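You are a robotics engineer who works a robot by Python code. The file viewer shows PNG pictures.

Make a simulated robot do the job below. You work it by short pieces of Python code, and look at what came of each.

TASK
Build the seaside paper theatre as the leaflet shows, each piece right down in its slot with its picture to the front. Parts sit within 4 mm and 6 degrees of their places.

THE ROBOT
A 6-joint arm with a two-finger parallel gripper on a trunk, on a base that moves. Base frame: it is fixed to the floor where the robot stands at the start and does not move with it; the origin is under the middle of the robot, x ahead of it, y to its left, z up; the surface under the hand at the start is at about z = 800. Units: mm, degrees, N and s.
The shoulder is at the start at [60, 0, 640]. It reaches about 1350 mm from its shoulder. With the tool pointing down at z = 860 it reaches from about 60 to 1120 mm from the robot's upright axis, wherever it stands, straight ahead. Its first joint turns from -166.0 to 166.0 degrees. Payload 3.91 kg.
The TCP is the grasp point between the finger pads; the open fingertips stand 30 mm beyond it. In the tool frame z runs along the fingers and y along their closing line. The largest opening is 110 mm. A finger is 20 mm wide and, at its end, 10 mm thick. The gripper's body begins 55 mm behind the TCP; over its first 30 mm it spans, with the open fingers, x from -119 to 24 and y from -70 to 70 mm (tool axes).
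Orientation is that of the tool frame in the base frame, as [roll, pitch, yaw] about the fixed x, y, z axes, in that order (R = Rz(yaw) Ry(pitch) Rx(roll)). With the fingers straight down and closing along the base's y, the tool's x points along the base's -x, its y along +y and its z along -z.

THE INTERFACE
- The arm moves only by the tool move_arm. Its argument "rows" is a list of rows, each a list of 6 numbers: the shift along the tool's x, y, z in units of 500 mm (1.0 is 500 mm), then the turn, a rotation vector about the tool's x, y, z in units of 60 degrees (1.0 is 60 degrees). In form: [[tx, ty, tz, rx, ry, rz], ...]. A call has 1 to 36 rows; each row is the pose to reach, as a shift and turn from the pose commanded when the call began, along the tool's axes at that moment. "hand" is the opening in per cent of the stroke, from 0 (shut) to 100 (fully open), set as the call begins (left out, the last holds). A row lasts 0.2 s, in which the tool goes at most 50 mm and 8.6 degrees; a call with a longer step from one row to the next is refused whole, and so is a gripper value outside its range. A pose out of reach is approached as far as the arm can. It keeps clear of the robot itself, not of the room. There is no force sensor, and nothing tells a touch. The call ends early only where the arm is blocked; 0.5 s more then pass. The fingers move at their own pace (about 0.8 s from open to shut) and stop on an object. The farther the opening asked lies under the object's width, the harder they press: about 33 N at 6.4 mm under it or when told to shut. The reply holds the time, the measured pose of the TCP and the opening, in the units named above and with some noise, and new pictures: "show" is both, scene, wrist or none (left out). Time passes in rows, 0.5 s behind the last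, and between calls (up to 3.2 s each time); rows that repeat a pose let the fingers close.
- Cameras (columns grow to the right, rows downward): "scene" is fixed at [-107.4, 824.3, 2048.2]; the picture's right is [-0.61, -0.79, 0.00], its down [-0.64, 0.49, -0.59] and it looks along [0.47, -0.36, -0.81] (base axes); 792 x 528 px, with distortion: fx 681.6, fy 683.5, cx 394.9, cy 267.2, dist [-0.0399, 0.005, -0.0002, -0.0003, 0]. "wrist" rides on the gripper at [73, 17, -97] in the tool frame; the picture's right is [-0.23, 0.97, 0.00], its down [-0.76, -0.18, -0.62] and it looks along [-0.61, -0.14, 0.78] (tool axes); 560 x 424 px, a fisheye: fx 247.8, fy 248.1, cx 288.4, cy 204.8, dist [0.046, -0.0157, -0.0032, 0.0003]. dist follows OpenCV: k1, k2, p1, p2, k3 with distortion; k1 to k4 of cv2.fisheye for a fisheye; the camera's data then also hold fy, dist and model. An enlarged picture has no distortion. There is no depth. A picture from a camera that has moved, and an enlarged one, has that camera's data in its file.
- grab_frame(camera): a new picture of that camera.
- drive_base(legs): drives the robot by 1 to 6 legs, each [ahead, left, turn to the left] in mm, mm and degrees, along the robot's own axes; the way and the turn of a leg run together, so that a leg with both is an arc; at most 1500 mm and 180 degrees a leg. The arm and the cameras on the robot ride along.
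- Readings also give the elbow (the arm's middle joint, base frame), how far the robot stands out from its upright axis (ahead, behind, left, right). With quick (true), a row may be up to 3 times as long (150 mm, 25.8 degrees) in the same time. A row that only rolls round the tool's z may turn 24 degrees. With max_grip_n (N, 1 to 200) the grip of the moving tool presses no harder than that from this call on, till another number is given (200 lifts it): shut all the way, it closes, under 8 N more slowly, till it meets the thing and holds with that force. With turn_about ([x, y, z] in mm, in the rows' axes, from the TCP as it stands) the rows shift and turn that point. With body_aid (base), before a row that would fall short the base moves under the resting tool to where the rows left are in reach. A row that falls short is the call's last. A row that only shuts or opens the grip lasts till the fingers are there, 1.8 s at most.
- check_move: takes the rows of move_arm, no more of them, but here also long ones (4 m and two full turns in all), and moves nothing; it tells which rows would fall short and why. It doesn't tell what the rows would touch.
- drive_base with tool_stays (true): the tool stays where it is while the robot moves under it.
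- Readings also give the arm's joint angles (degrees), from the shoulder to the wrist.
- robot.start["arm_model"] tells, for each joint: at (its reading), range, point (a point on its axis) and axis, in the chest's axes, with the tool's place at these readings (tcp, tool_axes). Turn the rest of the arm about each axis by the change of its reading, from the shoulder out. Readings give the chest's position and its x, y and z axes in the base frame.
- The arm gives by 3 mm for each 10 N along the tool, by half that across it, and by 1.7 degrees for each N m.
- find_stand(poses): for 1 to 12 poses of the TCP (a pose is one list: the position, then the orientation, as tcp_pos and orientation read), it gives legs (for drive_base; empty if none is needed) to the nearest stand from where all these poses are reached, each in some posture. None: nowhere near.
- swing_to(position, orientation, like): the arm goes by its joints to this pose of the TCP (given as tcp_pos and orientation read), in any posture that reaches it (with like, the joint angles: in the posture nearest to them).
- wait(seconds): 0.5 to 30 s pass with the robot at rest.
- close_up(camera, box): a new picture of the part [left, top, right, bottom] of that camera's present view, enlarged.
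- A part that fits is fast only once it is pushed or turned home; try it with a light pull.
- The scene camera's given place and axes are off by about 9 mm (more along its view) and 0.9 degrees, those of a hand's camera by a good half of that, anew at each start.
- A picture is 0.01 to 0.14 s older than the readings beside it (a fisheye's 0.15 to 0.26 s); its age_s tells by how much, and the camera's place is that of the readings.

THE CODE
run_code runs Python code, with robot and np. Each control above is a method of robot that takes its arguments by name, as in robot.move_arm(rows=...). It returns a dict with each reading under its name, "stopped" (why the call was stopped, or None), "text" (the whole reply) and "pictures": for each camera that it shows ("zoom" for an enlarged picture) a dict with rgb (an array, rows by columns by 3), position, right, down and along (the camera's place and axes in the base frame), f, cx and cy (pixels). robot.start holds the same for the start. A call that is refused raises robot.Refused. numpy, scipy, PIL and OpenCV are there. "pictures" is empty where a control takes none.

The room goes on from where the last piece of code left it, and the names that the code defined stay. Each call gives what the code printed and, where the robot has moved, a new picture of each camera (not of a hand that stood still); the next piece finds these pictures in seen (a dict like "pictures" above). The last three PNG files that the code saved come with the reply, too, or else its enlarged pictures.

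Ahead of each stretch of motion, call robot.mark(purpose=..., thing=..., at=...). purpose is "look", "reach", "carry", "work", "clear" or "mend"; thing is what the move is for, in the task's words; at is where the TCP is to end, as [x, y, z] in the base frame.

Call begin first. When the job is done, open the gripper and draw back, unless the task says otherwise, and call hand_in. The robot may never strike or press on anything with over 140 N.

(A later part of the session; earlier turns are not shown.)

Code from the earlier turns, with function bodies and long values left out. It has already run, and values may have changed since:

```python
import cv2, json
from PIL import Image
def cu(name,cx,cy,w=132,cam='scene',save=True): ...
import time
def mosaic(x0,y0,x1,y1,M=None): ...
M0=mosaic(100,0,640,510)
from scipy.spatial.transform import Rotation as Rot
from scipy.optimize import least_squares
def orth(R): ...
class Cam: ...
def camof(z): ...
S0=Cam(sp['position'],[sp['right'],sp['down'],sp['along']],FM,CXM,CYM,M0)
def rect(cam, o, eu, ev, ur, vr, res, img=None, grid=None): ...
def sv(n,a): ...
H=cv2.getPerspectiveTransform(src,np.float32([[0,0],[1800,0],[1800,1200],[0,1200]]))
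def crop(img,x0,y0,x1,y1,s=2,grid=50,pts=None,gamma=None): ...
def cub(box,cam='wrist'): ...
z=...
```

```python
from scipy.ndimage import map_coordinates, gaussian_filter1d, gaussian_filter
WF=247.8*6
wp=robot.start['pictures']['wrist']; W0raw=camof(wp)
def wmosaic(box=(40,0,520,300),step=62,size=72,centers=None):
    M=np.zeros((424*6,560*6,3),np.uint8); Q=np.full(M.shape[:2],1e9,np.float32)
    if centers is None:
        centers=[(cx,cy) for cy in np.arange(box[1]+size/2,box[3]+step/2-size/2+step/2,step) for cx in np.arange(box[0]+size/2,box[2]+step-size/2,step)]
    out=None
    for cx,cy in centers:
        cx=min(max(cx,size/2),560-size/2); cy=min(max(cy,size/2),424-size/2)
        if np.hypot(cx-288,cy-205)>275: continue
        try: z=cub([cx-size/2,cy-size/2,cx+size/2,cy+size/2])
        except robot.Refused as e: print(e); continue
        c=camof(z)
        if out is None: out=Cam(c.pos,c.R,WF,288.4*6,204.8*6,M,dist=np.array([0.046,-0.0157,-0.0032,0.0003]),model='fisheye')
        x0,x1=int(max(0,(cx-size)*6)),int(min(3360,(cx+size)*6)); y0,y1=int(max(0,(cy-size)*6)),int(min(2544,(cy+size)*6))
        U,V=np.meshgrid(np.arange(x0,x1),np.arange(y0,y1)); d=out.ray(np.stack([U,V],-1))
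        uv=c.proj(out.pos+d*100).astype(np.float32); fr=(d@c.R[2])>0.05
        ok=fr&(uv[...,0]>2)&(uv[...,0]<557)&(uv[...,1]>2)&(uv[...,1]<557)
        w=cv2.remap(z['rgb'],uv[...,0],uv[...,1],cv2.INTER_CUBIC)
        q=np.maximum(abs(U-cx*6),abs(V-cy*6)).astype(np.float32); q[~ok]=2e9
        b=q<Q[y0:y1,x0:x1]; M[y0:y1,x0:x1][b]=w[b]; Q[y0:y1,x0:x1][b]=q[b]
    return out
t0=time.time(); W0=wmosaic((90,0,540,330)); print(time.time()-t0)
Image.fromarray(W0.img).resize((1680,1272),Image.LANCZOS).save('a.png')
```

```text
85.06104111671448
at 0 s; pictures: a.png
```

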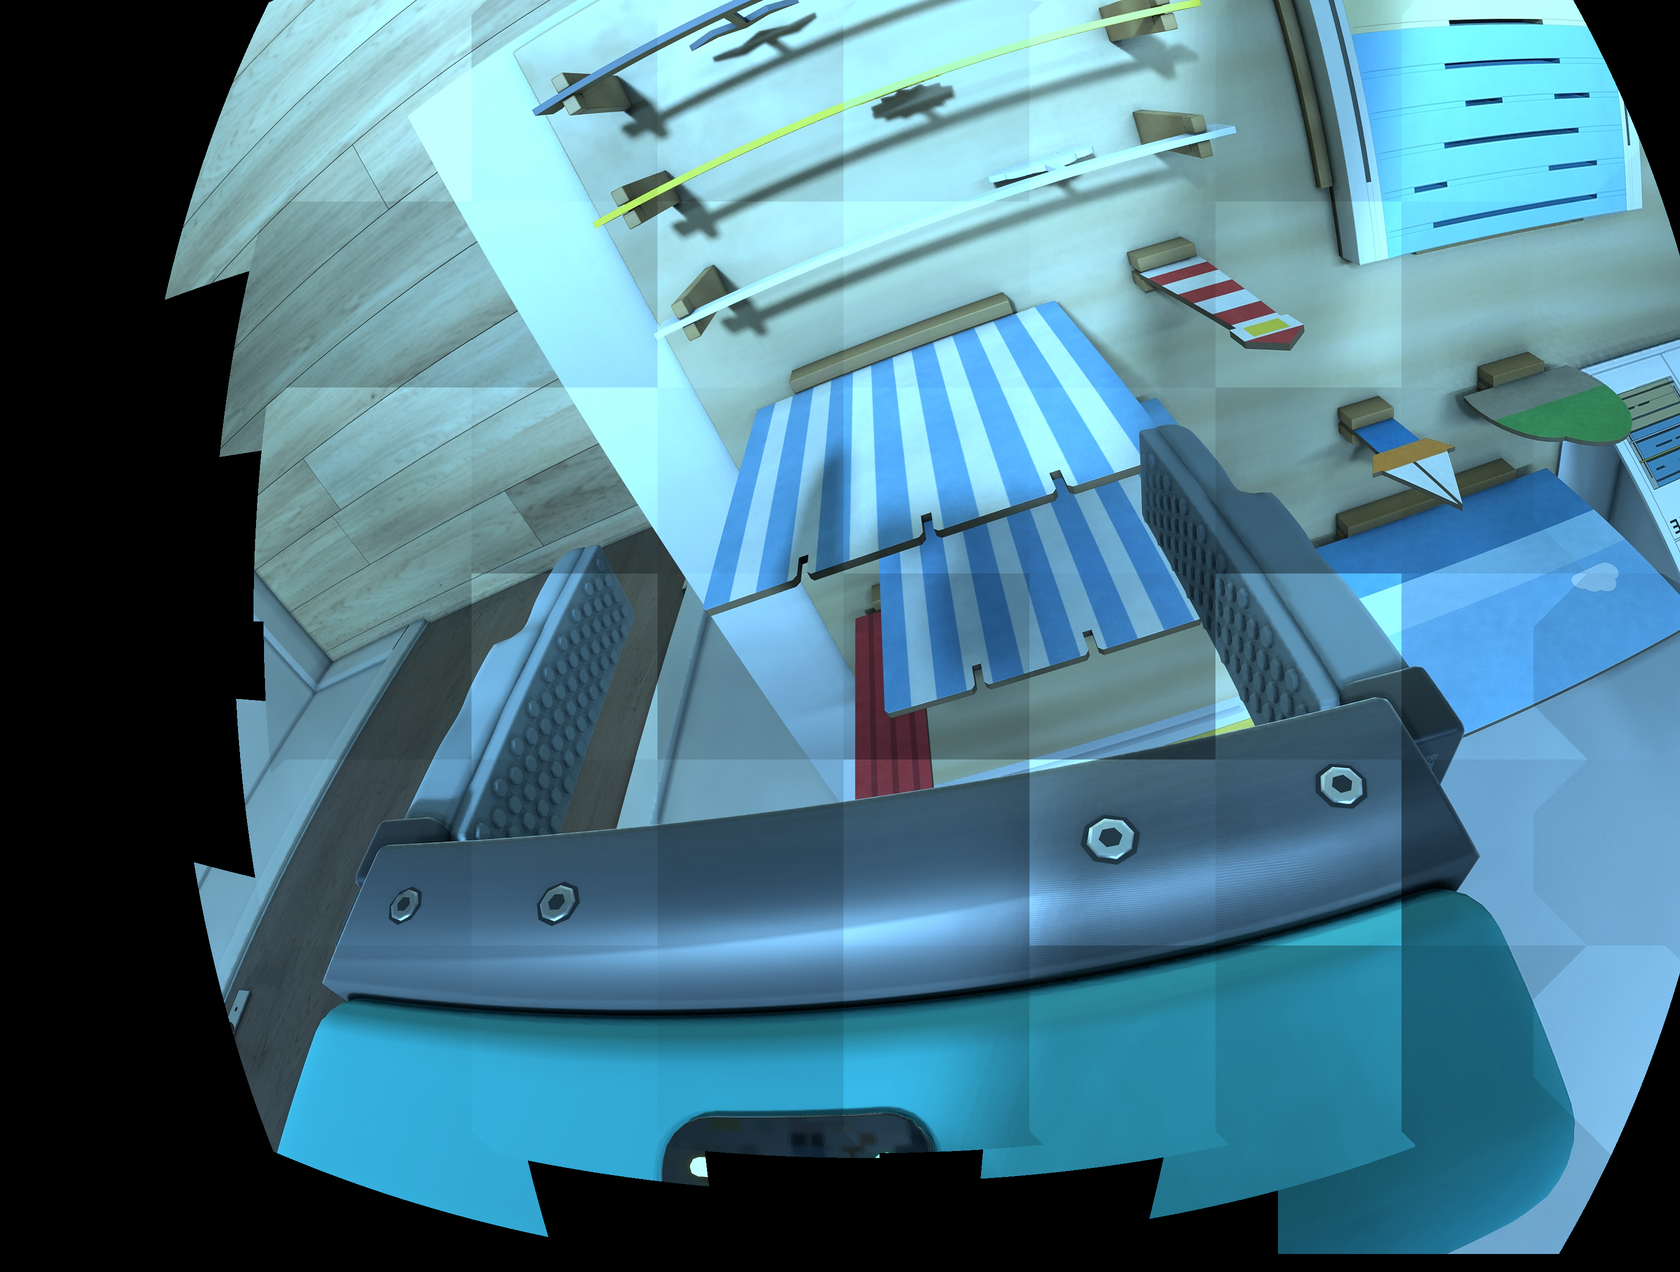

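```python
sv('a',crop(M0,2450,360,3850,1560,1.25))
sv('b',crop(W0.img,2200,0,3360,1100,1.4))
sv('c',crop(W0.img,750,0,2450,1500,1.0))
```

```text
at 0 s; pictures: a.png, b.png, c.png
```

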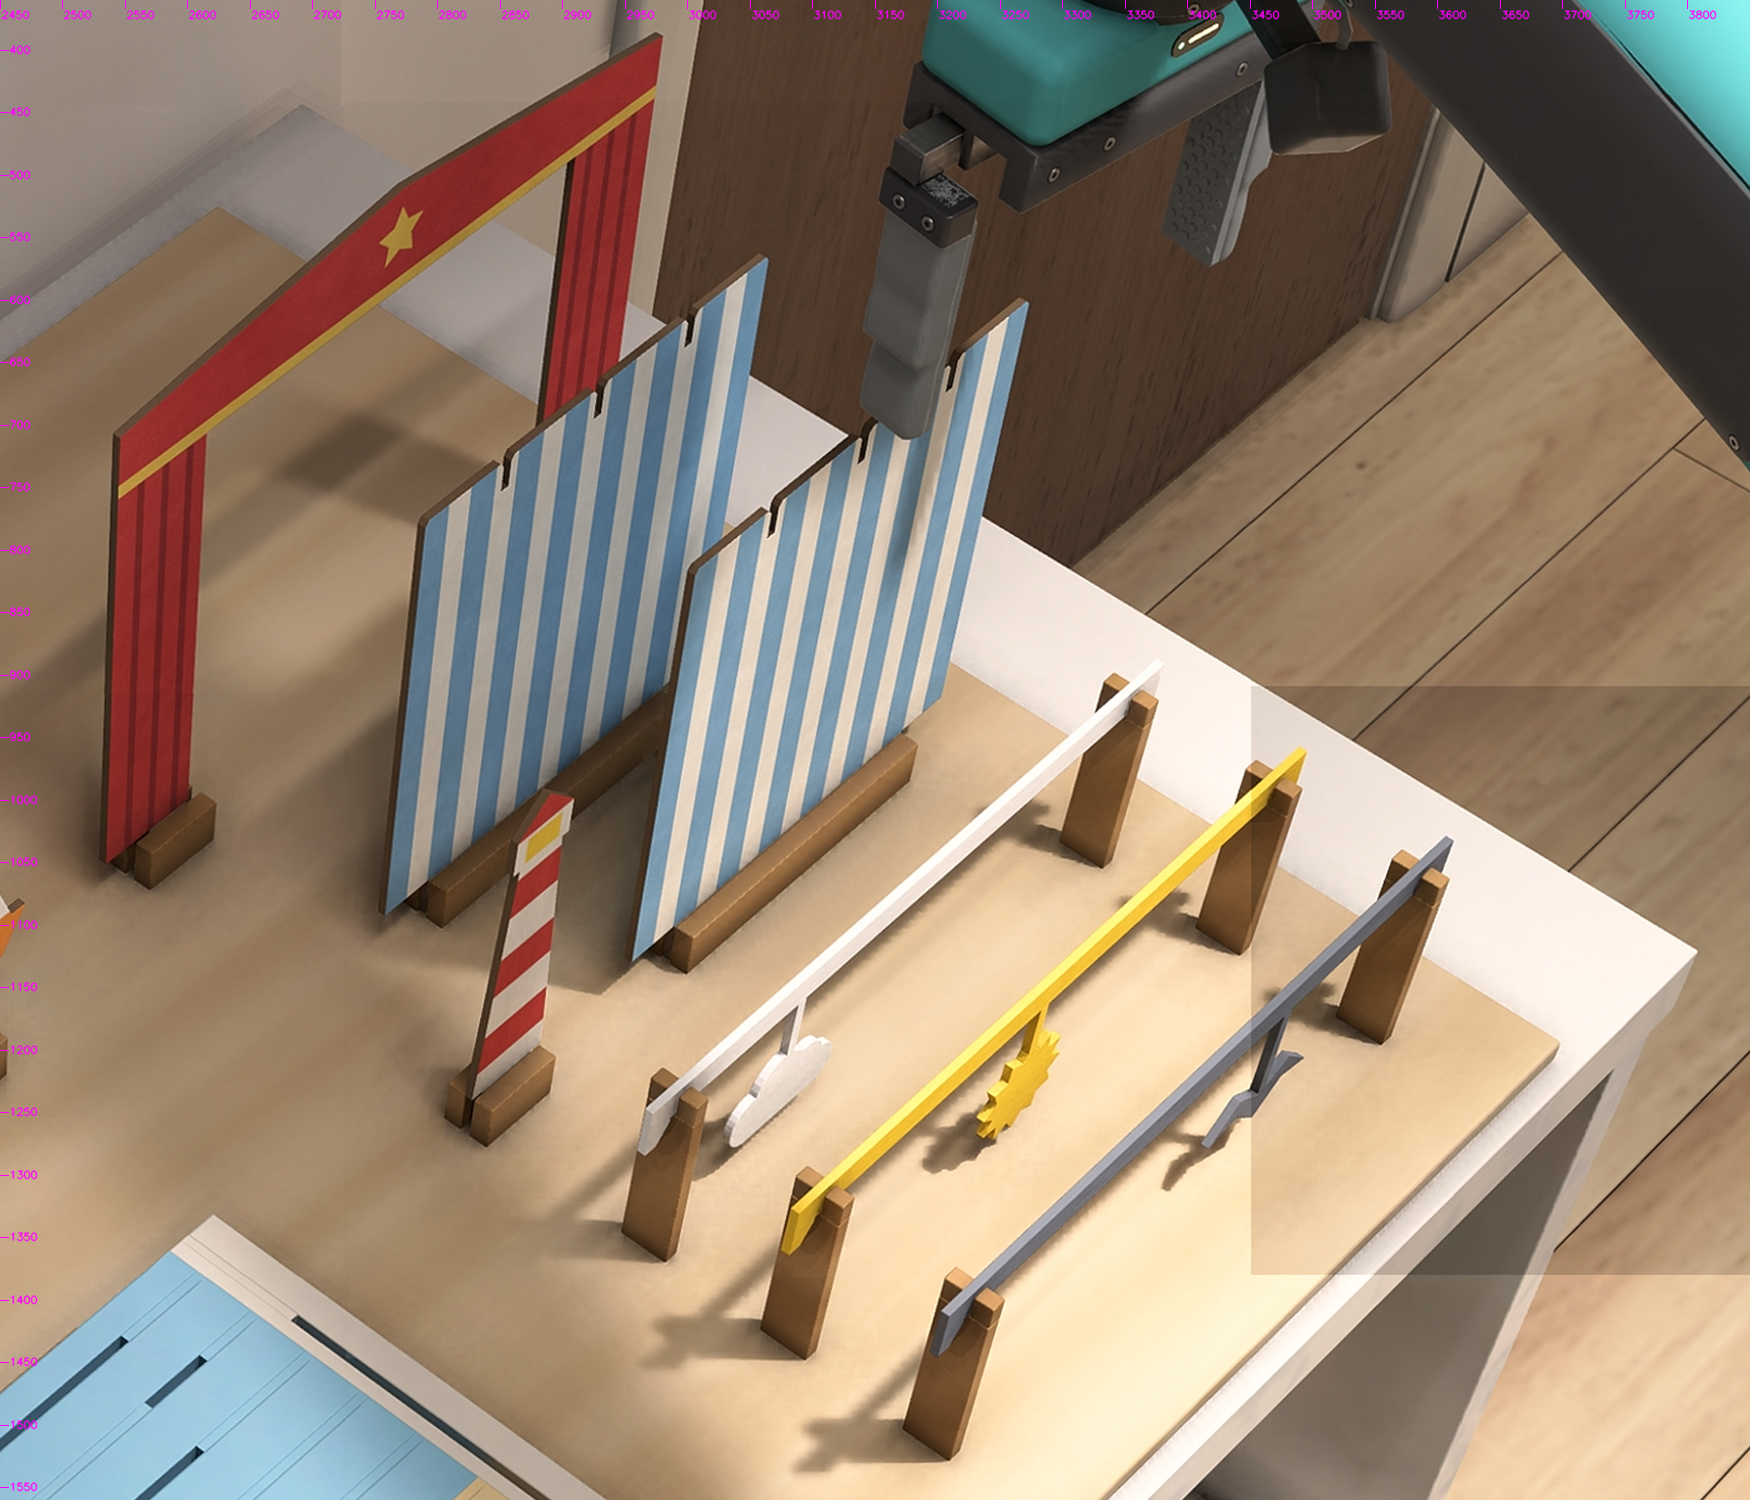

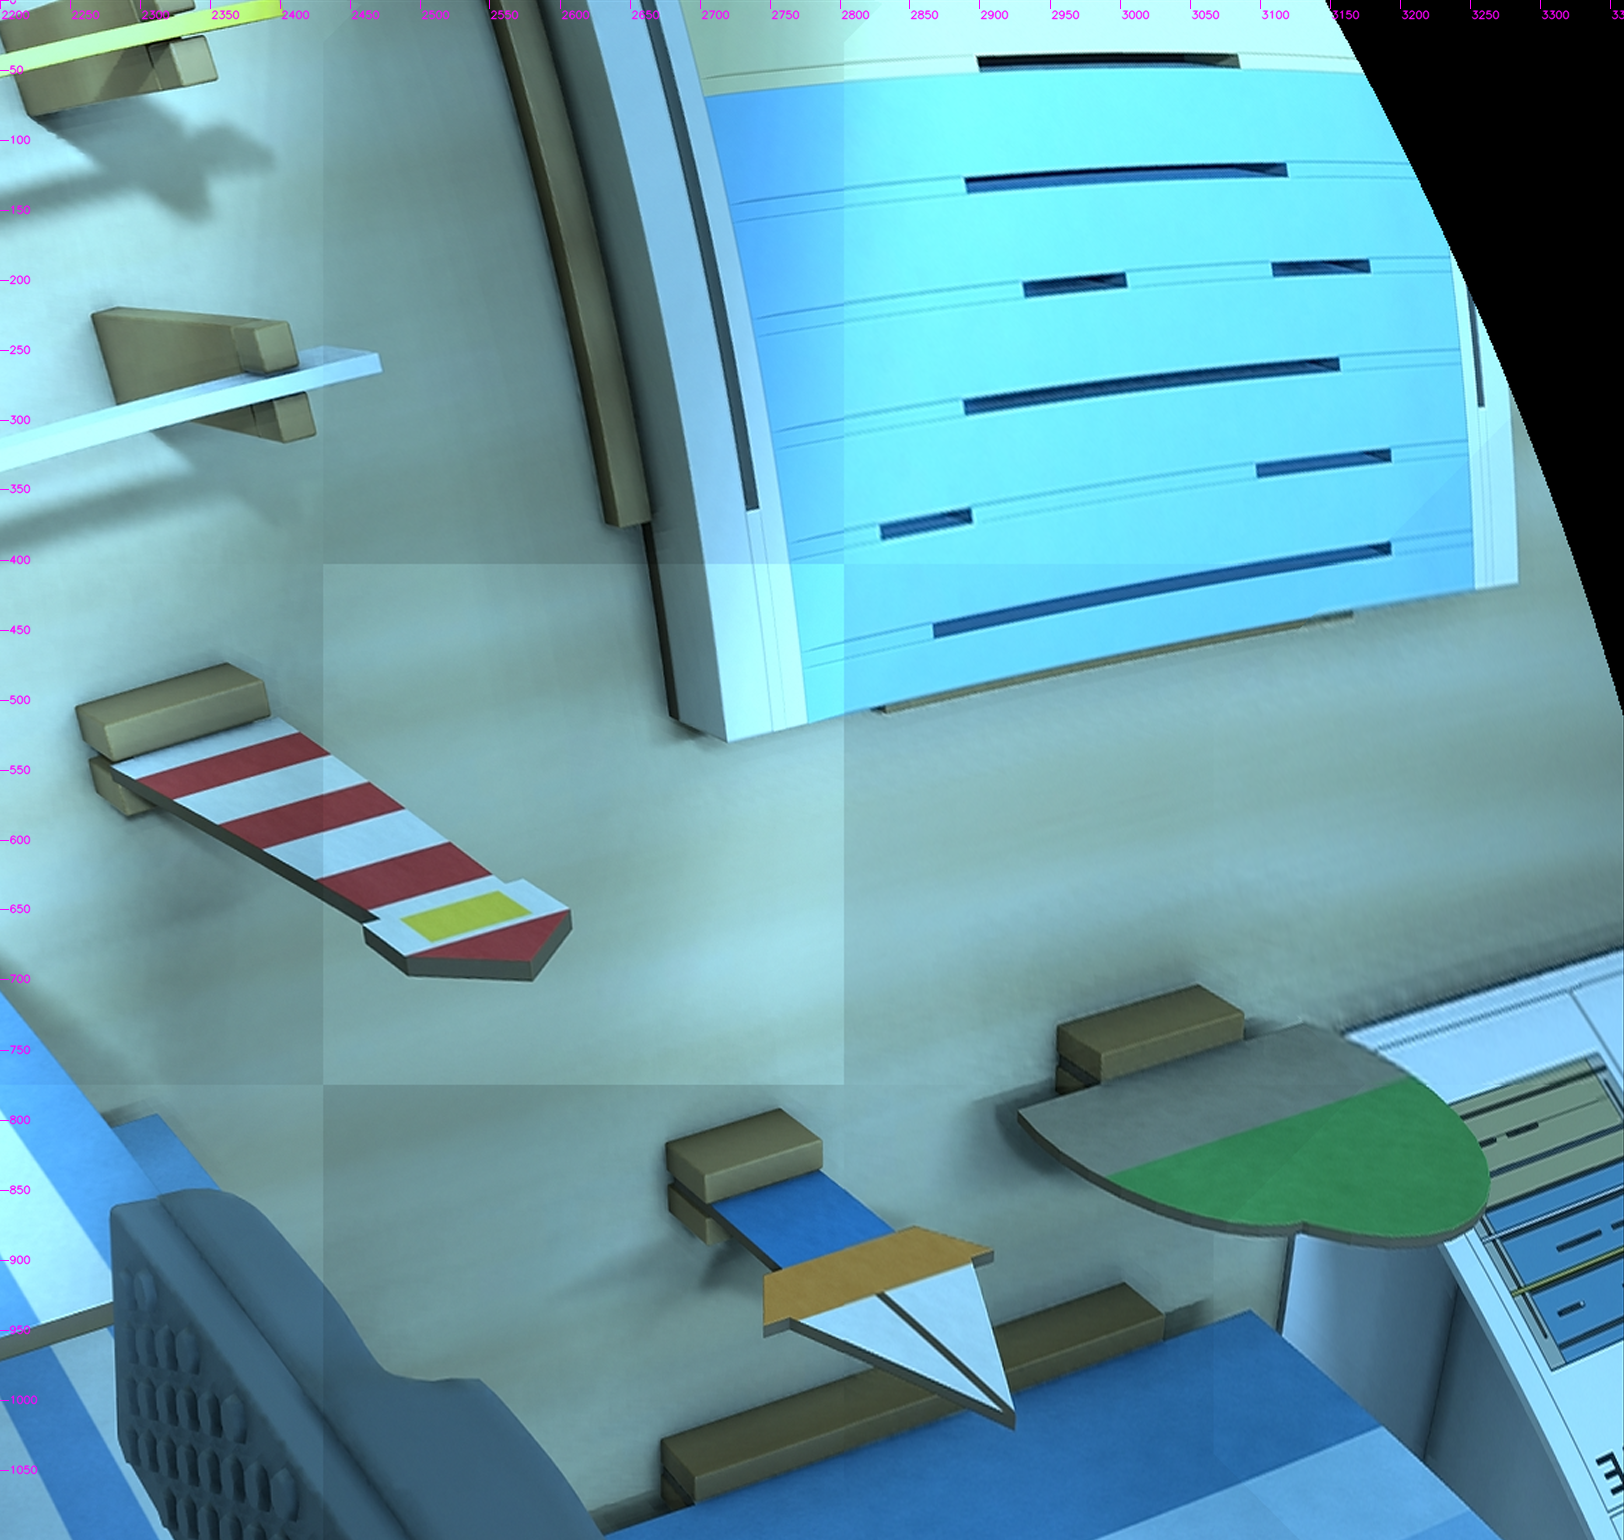

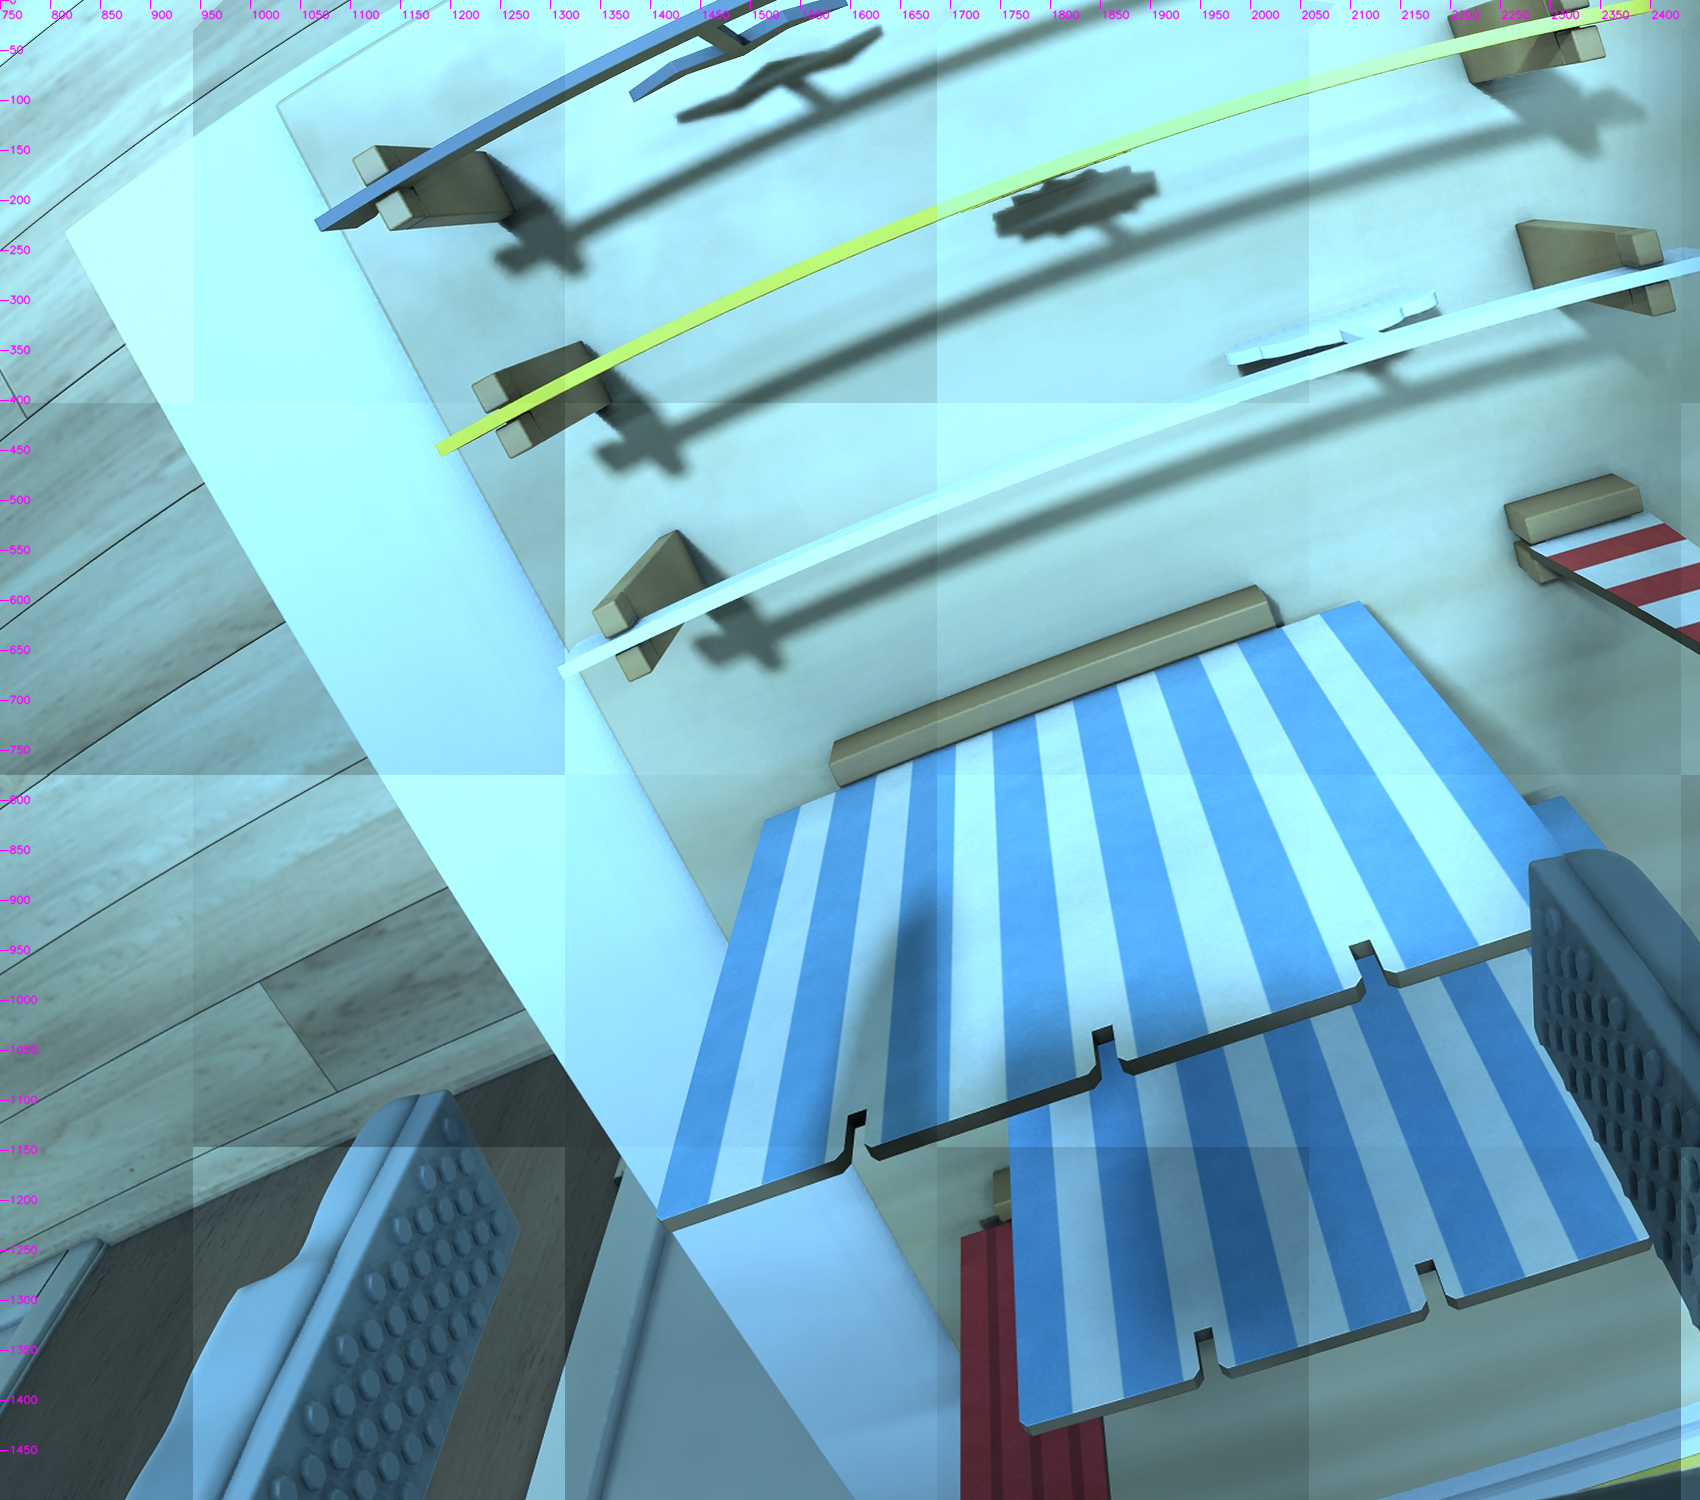

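```python
def samp(img,uv):
    m=np.asarray(uv,np.float32)
    x0=int(max(0,np.floor(m[...,0].min())-4)); y0=int(max(0,np.floor(m[...,1].min())-4)); x1=int(np.ceil(m[...,0].max()))+5; y1=int(np.ceil(m[...,1].max()))+5
    sub=img[y0:y1,x0:x1].astype(np.float32)
    if sub.size==0: return np.zeros(m.shape[:-1]+(3,),np.float32)
    return np.stack([map_coordinates(sub[...,k],[m[...,1]-y0,m[...,0]-x0],order=1,mode='nearest') for k in range(3)],-1)
def edges_at(img,c,t,hw=4,pol=0,ming=4,along=2,sig=0.8):
    # c: centres Nx2, t: unit tangents. normal = (-ty,tx). pol: +1 brighter toward normal
    n=np.stack([-t[:,1],t[:,0]],-1); s=np.arange(-hw-2,hw+2.01,0.25)
    pr=0
    for a in np.linspace(-along,along,5): pr=pr+samp(img,c[:,None]+a*t[:,None]+s[None,:,None]*n[:,None])/5
    g=gaussian_filter1d(pr,sig/0.25,axis=1,order=1)*4
    m=np.linalg.norm(g,axis=-1)/1.73 if pol==0 else pol*g.mean(-1)
    m2=m.copy(); m2[:,abs(s)>hw]=-1e9
    i=np.clip(m2.argmax(1),1,len(s)-2); k=np.arange(len(c))
    a,b,cc=m[k,i-1],m[k,i],m[k,i+1]; den=a-2*b+cc
    off=np.where(den<0,0.5*(a-cc)/np.where(den<0,den,-1),0)
    ok=(b>ming)&(b>=a)&(b>=cc)
    return c+(s[i]+np.clip(off,-1,1)*0.25)[:,None]*n, ok, b
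def trace(cam,p0,p1,hw=4,pol=0,N=24,ming=3):
    r0,r1=cam.ray(np.array(p0,float)),cam.ray(np.array(p1,float))
    for it in range(2):
        a=np.linspace(0.04,0.96,N)[:,None]; c=cam.proj(cam.pos+100*(r0*(1-a)+r1*a)); c2=cam.proj(cam.pos+100*(r0*(1-a-1e-3)+r1*(a+1e-3)))
        t=c2-c; t/=np.linalg.norm(t,axis=1,keepdims=True)
        e,ok,b=edges_at(cam.img,c,t,hw if it==0 else 2,pol,ming); e=e[ok]
        if len(e)<5: return e
        d=cam.ray(e); w=np.ones(len(d))
        for j in range(10):
            n=np.linalg.svd(d*w[:,None])[2][-1]; res=d@n*cam.f; w=1/np.sqrt(1+(res/0.5)**2)**2
        r0=r0-n*(n@r0); r1=r1-n*(n@r1)
    return e[abs(res)<1.0]
B=lambda x,y:(2100+x/1.6,1300+y/1.6); A=lambda x,y:(2450+x/1.25,360+y/1.25); T3=lambda x,y:(3*x+1,3*y+1)
Wb=lambda x,y:(2200+x/1.4,y/1.4); Wc=lambda x,y:(750+x,y)
SL=[('X',B(61,705),B(756,1278)),('X',B(833,51),B(1518,550)),('Y',B(778,97),B(660,195)),('Y',B(1171,386),B(523,972)),('X',B(778,97),B(1463,600)),('X',B(125,648),B(818,1218)),
 ('Y',B(268,586),B(715,205)),('Y',B(277,594),B(725,212)),('X',B(248,779),B(647,1109)),('X',B(239,787),B(638,1116)),
 ('X',A(1697,951),A(985,516)),('X',T3(620,1003),T3(385,755)),('Y',T3(620,1003),T3(1000,622)),
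 ('Z',A(698,5),A(655,310)),('Z',A(1440,112),A(1392,310)),('Z',A(1085,700+20),A(1060,845)),('Z',A(1447,895),A(1391,1030)),('Z',A(1002,1320),A(959,1447)),('Z',A(943,1358),A(903,1430))]
LN=[]; vis=M0.copy()
for d,p,q in SL:
    e=trace(S0,p,q,hw=6 if d!='Y' else 4); 
    if len(e)>8: LN.append((d,e))
    print(d,len(e),end='; ')
    for x in e: cv2.circle(vis,(int(x[0]),int(x[1])),5,(255,0,255),-1)
Image.fromarray(vis[:,500:4300]).resize((1520,1267),Image.LANCZOS).save('a.png')
```

```text
X 24; X 24; Y 24; Y 24; X 24; X 24; Y 24; Y 24; X 24; X 24; X 24; X 4; Y 12; Z 24; Z 11; Z 19; Z 24; Z 24; Z 24;
at 0 s; pictures: a.png
```

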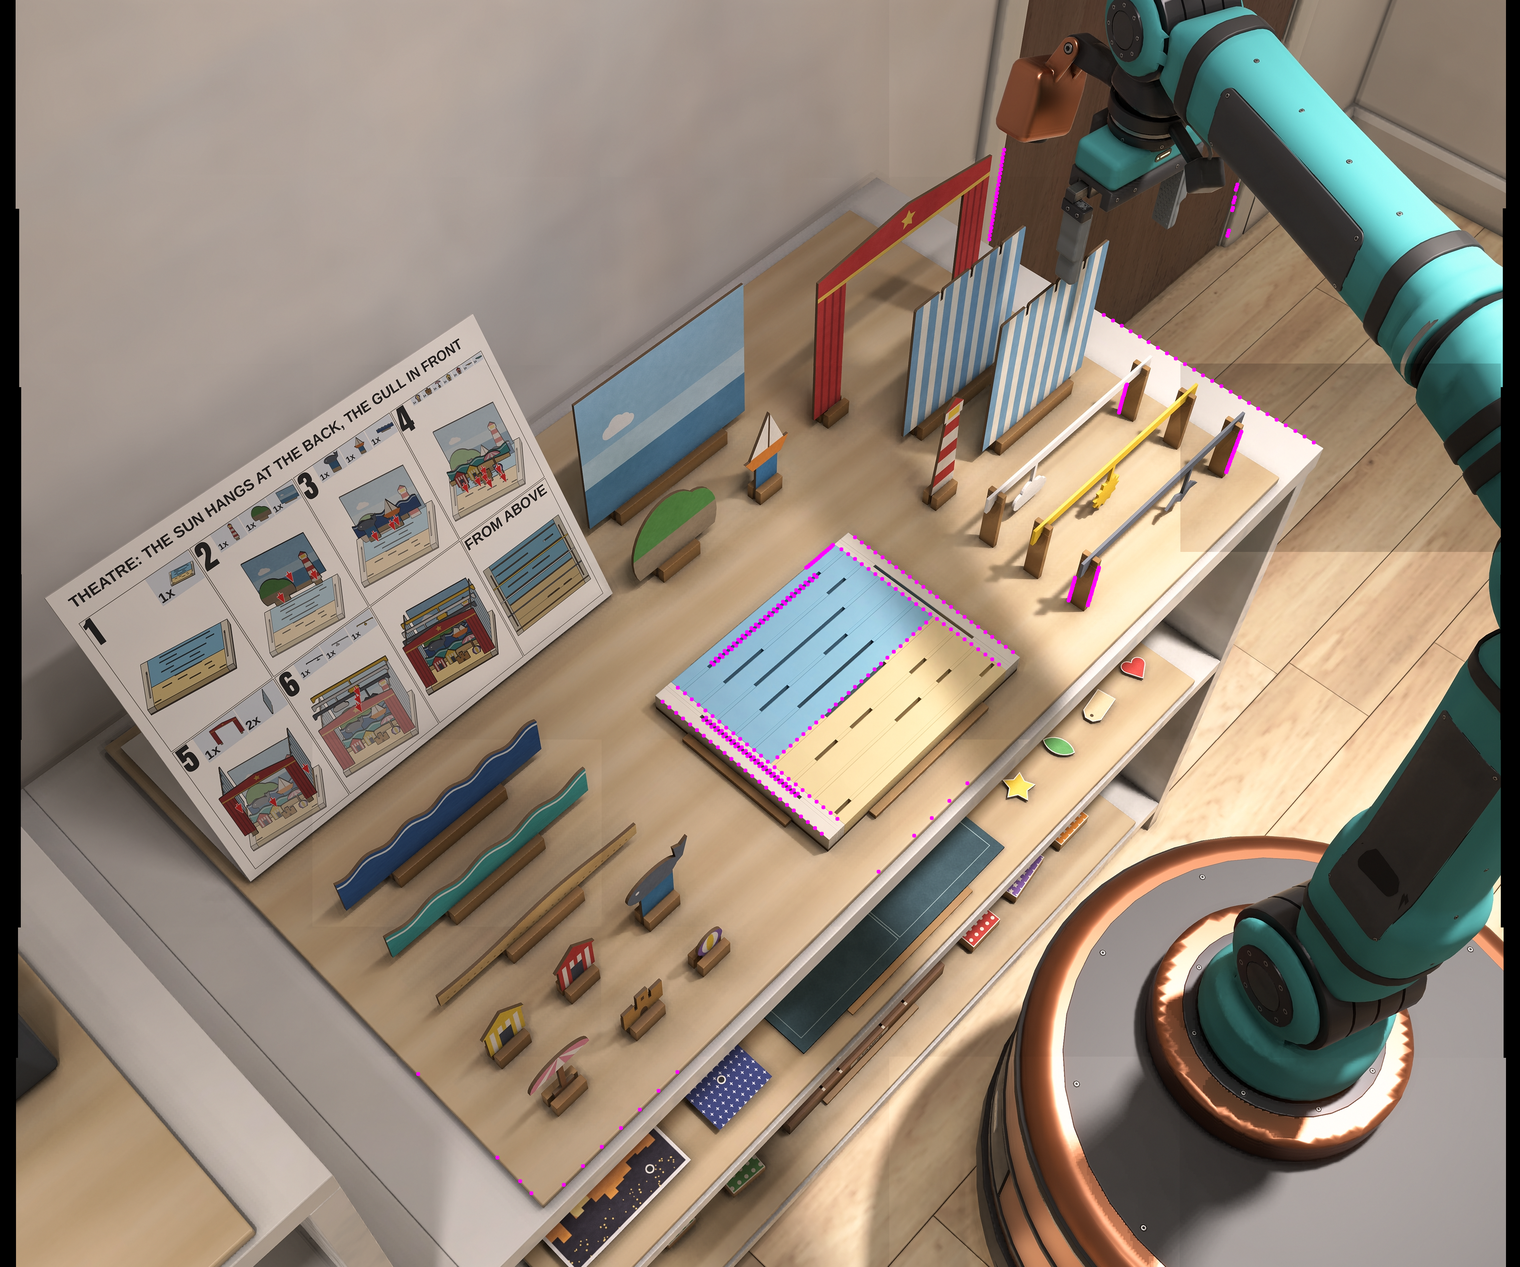

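```python
def Rz(a): return Rot.from_euler('z',a,degrees=True).as_matrix()
def rv(v): return Rot.from_rotvec(np.radians(v)).as_matrix()
def Rof(o): return Rot.from_euler('xyz',o,degrees=True).as_matrix()
class Par:
    def __init__(s): s.v={}; s.pr={}
    def add(s,n,v,sig=None,mean=None):
        s.v[n]=np.atleast_1d(np.array(v,float)).copy()
        if sig is not None: s.pr[n]=(np.atleast_1d(np.array(v if mean is None else mean,float)).copy(),np.array(sig,float))
    def solve(s,fun,free=None,loss='soft_l1',verbose=0,cov=False,nfev=60):
        free=free or list(s.v); x0=np.concatenate([s.v[n] for n in free])
        def un(x):
            d=dict(s.v); i=0
            for n in free: k=len(s.v[n]); d[n]=x[i:i+k]; i+=k
            return d
        def f(x):
            d=un(x); r=[np.ravel(q) for q in fun(d)]
            r=np.concatenate(r)
            if loss=='soft_l1': r=np.sign(r)*np.sqrt(2*4*(np.sqrt(1+r*r/4)-1))
            return np.concatenate([r]+[(d[n]-s.pr[n][0])/s.pr[n][1] for n in free if n in s.pr])
        o=least_squares(f,x0,x_scale='jac',verbose=verbose,max_nfev=nfev)
        s.v=un(o.x); 
        C=np.linalg.pinv(o.jac.T@o.jac); sd=np.sqrt(np.diag(C)); s.sd={}; i=0
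        for n in free: k=len(s.v[n]); s.sd[n]=sd[i:i+k]; i+=k
        return o
def adj(c,d):  # shift in camera axes (mm), turn in camera axes (deg)
    return Cam(c.pos+c.R.T@d[:3],rv(d[3:6]).T@c.R,c.f*(1+(d[6]/100 if len(d)>6 else 0)),c.cx,c.cy,c.img,c.fy*(1+(d[6]/100 if len(d)>6 else 0)),c.dist,c.model)
PT={'tab':((3807.6,1120.8),(815,232)),'brd':((3697.2,1194.4),(1026,104)),'sbr':((2620.6,1331.9),(2718.6,529.3)),'sbl':((2138.1,1740.6),(3284.3,415.7)),
'bbr':((2586.3,1360.6),(2776.4,516.4)),'bbl':((2178.1,1705),(3253.6,420.7)),'bsr':((2831.9,1541.3),(2703.6,68.6)),'w1bl':((2957.2,1128.8),(2110,601)),'w1br':((3203.6,917.6),(1515,821)),
'w1tr':((3270.8,601.6),(1410,1219)),'w2tr':((3062.8,568),(1775,1424)),'lht':((2890.8,994.4),(2579.3,687.1)),'yr':((3494.8,960.8),(1186,446)),'gr':((3612.4,1032),(1064,220)),'wl':((2970.8,1249.6),(2469.3,252.9))}
scrS=np.array([(3292.5,499.4),(3336.9,474.4),(3443.1,415)]); scrW=np.array([(2684,1570),(2222,1676),(1116,1806),(808,1808)],float)
def tri(cams,uvs):
    Am=np.zeros((3,3)); b=np.zeros(3)
    for c,u in zip(cams,uvs):
        d=c.ray(np.array(u,float)); Mx=np.eye(3)-np.outer(d,d); Am+=Mx; b+=Mx@c.pos
    return np.linalg.solve(Am,b)
tcp0=np.array(robot.start['tcp_pos']); R0=Rof(robot.start['orientation']); print(tcp0,robot.start['orientation'])
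print('mount',R0.T@(W0.pos-tcp0)); print(W0.R@R0*100)
P=Par(); P.add('s',np.zeros(6),[5,5,9,.6,.6,.6]); P.add('w',np.zeros(6),[3,3,5,.35,.35,.35]); P.add('yaw',8.4); P.add('scr',[24,45,25,-62],[1,50,50,50])
for k,(a,b) in PT.items(): P.add(k,tri([S0,W0],[a,b]))
def lineres(c,e,d):
    r=c.ray(e); r2=r-np.outer(r@d,d); m=r2.mean(0); n=np.cross(m,d); n/=np.linalg.norm(n); return (r@n)*c.f
def fun(d):
    S=adj(S0,d['s']); W=adj(W0,d['w']); out=[]
    for k,(a,b) in PT.items(): out+=[(S.proj(d[k])-a)/0.8,(W.proj(d[k])-b)/1.0]
    x,y1,y2,z=d['scr']; Q=np.array([[x,y1,z],[x,y2,z],[x,-y2,z],[x,-y1,z]])@R0.T+tcp0
    out+=[(S.proj(Q[:3])-scrS)/0.5,(W.proj(Q)-scrW)/2]
    Rt=Rz(d['yaw'][0])
    for dd,e in LN: out.append(lineres(S,e,Rt[:,'XYZ'.index(dd)])/0.5)
    z=np.array([d[k][2] for k in ('sbr','sbl','bbr','bbl','bsr')]); out.append((z-z.mean())/0.1)
    return out
o=P.solve(fun)
for k in P.v: print(k,P.v[k],P.sd[k])
for r in fun(P.v): print(np.round(np.sqrt(np.mean(np.ravel(r)**2)),2),end=' ')
```

```text
[ 579.5 -123.7 1098.4] [-179.9, 0.0, 179.9]
mount [ 71.73  15.21 -97.03]
[[-22.64  97.4   -0.09]
 [-76.16 -17.76 -62.33]
 [-60.72 -14.04  78.2 ]]
s [ 2.32 -8.72 -8.34 -1.32  0.08 -0.57] [2.89 3.04 7.92 0.04 0.08 0.09]
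w [ 0.54 -4.71 -1.22  0.55  0.09  0.15] [0.27 2.15 2.8  0.06 0.09 0.08]
yaw [9.02] [0.11]
scr [ 23.7   45.7   25.04 -61.75] [0.96 0.31 0.17 3.41]
tab [ 420.26 -336.47  798.6 ] [1.29 1.39 4.29]
brd [ 417.02 -262.87  807.21] [1.26 0.97 4.23]
sbr [610.51 140.26 830.11] [1.18 1.56 4.07]
sbl [570.22 397.12 830.14] [1.38 2.95 4.07]
bbr [607.65 159.89 830.13] [1.19 1.66 4.07]
bbl [573.7  376.94 830.17] [1.36 2.84 4.07]
bsr [486.26 141.31 830.17] [1.17 1.53 4.07]
w1bl [611.34 -34.38 827.24] [1.13 0.67 4.12]
w1br [ 636.98 -195.82  826.08] [1.28 0.75 4.23]
w1tr [ 640.59 -194.85  994.34] [1.33 0.7  3.76]
w2tr [ 703.31 -144.49  994.11] [1.45 0.44 3.69]
lht [602.23  27.55 952.02] [1.08 0.92 3.74]
yr [ 515.39 -223.25  884.29] [1.06 0.76 4.01]
gr [ 460.96 -231.73  884.8 ] [1.12 0.78 3.98]
wl [529.53  41.54 884.76] [1.05 0.99 3.92]
0.19 0.17 0.35 0.3 0.71 0.71 0.26 0.28 0.4 0.3 0.37 0.67 0.54 0.45 0.53 0.41 0.55 0.43 0.42 0.23 0.48 0.29 0.3 0.19 0.13 0.09 0.08 0.06 1.15 0.73 0.24 0.35 0.31 0.2 0.41 0.79 0.3 0.44 0.53 0.57 0.18 0.18 0.07 2.4 0.12 10.25 0.32 0.13 0.12 0.07 0.22
at 0 s; pictures: none, as the robot has not moved
```

```python
S=adj(S0,P.v['s']); Rt=Rz(P.v['yaw'][0])
LN=[(dd,e) for dd,e in LN if np.sqrt(np.mean(lineres(S,e,Rt[:,'XYZ'.index(dd)])**2))<0.6]
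o=P.solve(fun)
for k in ['s','w','yaw','scr','tab','brd','sbr','sbl']: print(k,P.v[k],P.sd[k])
S=adj(S0,P.v['s']); W=adj(W0,P.v['w']); YAW=P.v['yaw'][0]; Rt=Rz(YAW); zs=P.v['sbr'][2]
cs=S.hit(np.array([(2620.6,1331.9),(3048.8,1643.8),(2572.5,2098.8),(2138.1,1740.6)]),zs); O=cs.mean(0); print(O,(cs-O)@Rt)
def toT(c): return Cam((c.pos-O)@Rt,c.R@Rt,c.f,c.cx,c.cy,c.img,c.fy,c.dist,c.model)
ST=toT(S); WT=toT(W)
for k in PT: print(k,(P.v[k]-O)@Rt)
sv('a',rect(ST,[0,0,0],[0,-1,0],[1,0,0],(-140,140),(-115,115),6,grid=10))
```

```text
s [ 1.46 -6.27 -5.6  -1.14  0.12 -0.51] [2.88 3.06 7.9  0.04 0.08 0.09]
w [ 0.65 -3.99 -2.31  0.41  0.02  0.17] [0.27 2.16 2.8  0.06 0.09 0.08]
yaw [8.84] [0.11]
scr [ 23.72  45.73  25.06 -63.17] [0.96 0.31 0.17 3.41]
tab [ 420.96 -336.18  801.07] [1.29 1.39 4.28]
brd [ 417.79 -262.74  809.53] [1.26 0.97 4.23]
sbr [611.36 139.32 831.88] [1.19 1.55 4.07]
sbl [571.28 395.72 831.89] [1.38 2.95 4.07]
[488.25 251.57 831.88] [[ 104.39 -129.62    0.  ]
 [-104.26 -129.29    0.  ]
 [-104.19  129.12    0.  ]
 [ 104.06  129.79    0.  ]]
tab [-156.83 -570.42  -30.81]
brd [-148.67 -497.36  -22.35]
sbr [ 104.39 -129.84    0.  ]
sbl [104.2  129.68   0.  ]
bbr [ 104.59 -110.03    0.02]
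bbl [104.53 109.25   0.04]
bsr [ -18.02 -109.6     0.04]
w1bl [  78.14 -302.16   -2.32]
w1br [  78.39 -465.16   -2.97]
w1tr [  81.8  -464.55  164.71]
w2tr [ 151.48 -424.65  164.46]
lht [  78.51 -239.48  121.96]
yr [ -45.75 -473.35   54.75]
gr [-100.69 -473.33   55.09]
wl [   9.12 -214.57   54.7 ]
at 0 s; pictures: a.png
```

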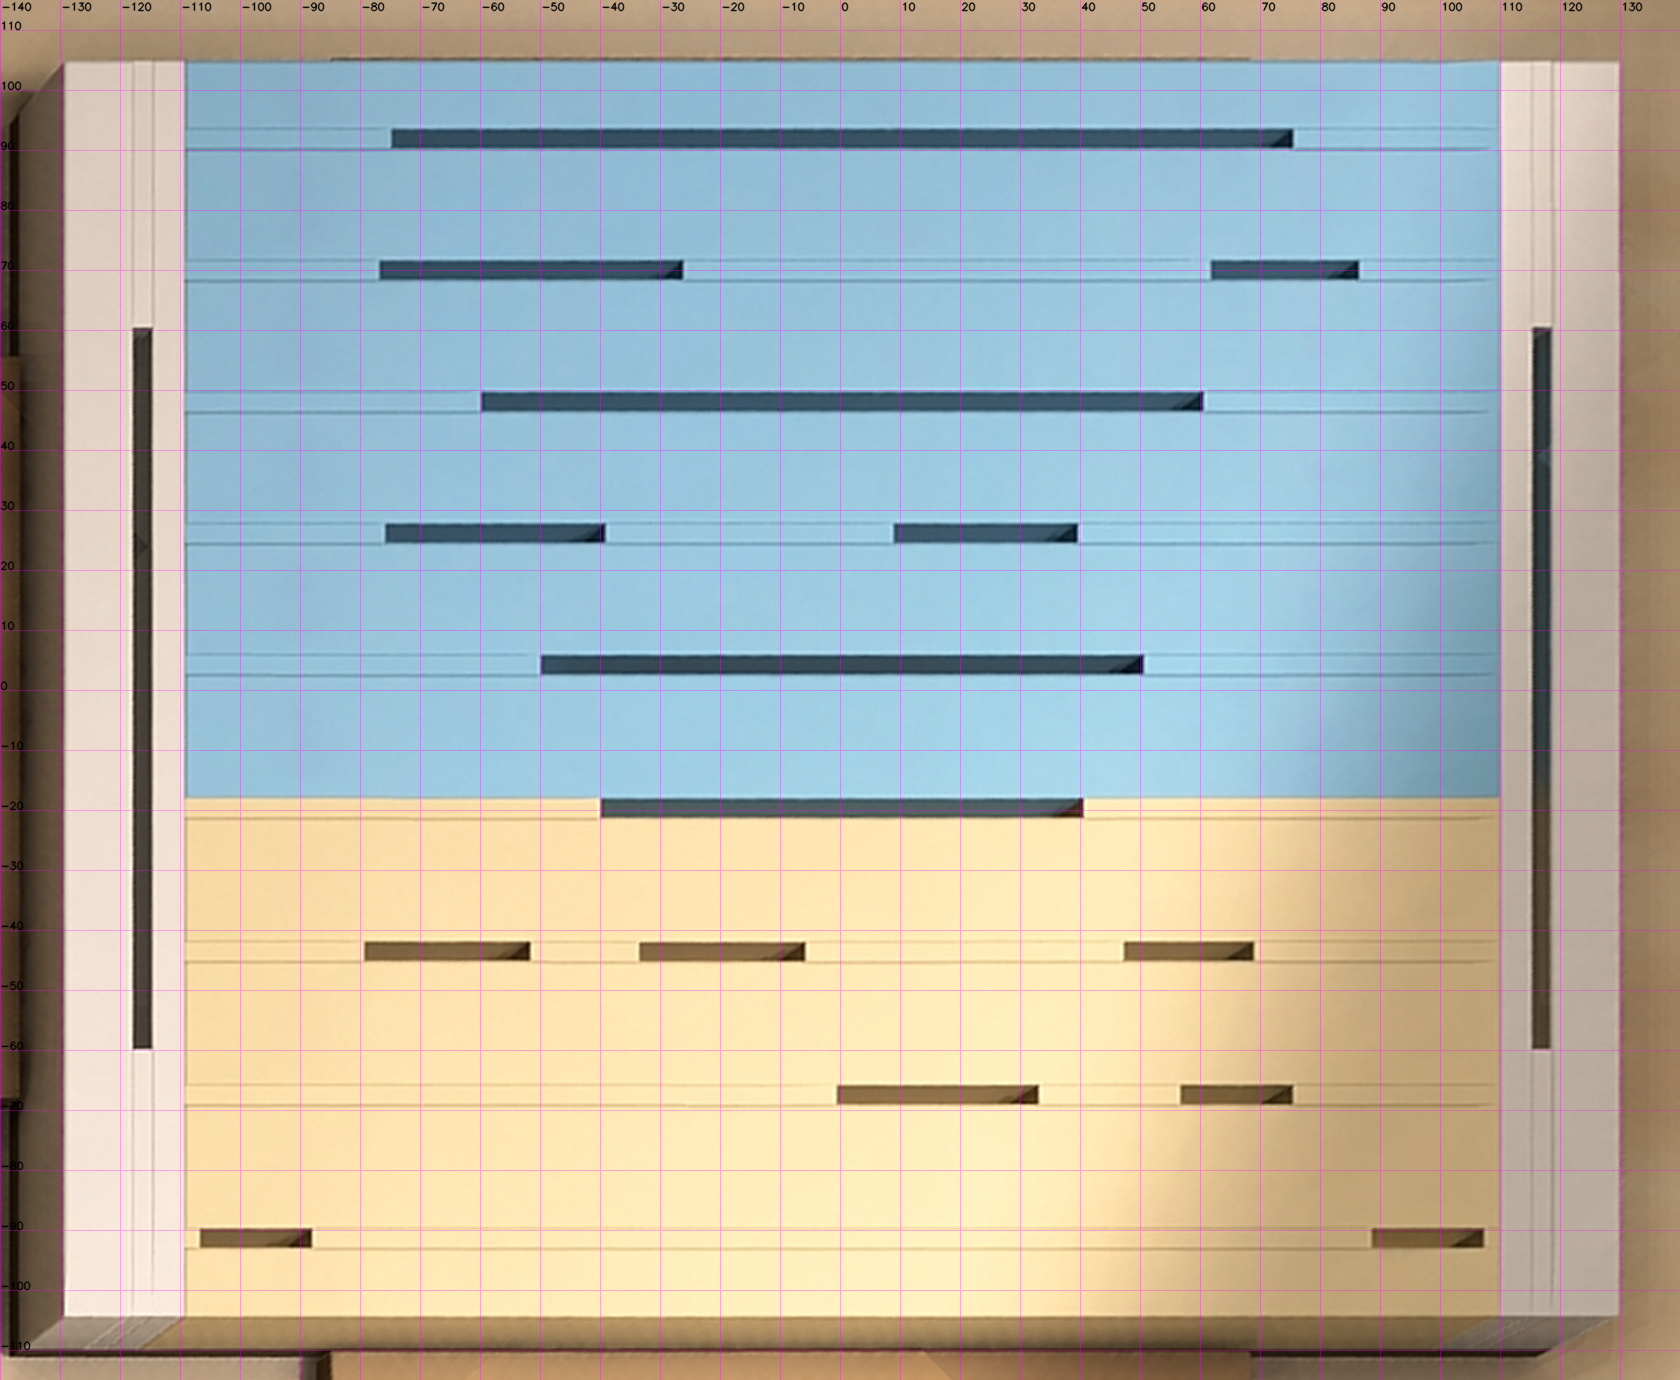

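```python
def lf(x0,y0,x1,y1,s):
    A_=np.array([[s,0,-s*x0],[0,s,-s*y0],[0,0,1.]]); return cv2.warpPerspective(M0,A_@H,(int((x1-x0)*s),int((y1-y0)*s)),flags=cv2.INTER_CUBIC)
a=np.vstack([lf(540,120,900,200,4.5),lf(975,120,1335,200,4.5),lf(1410,115,1770,165,4.5),lf(110,650,470,765,4.5)])
sv('a',(255*(a/255.)**0.75).astype(np.uint8))
sv('b',crop(M0,1300,1750,2400,2850,1.5))
sv('c',crop(M0,1880,650,2700,1500,1.8))
```

```text
at 0 s; pictures: a.png, b.png, c.png
```

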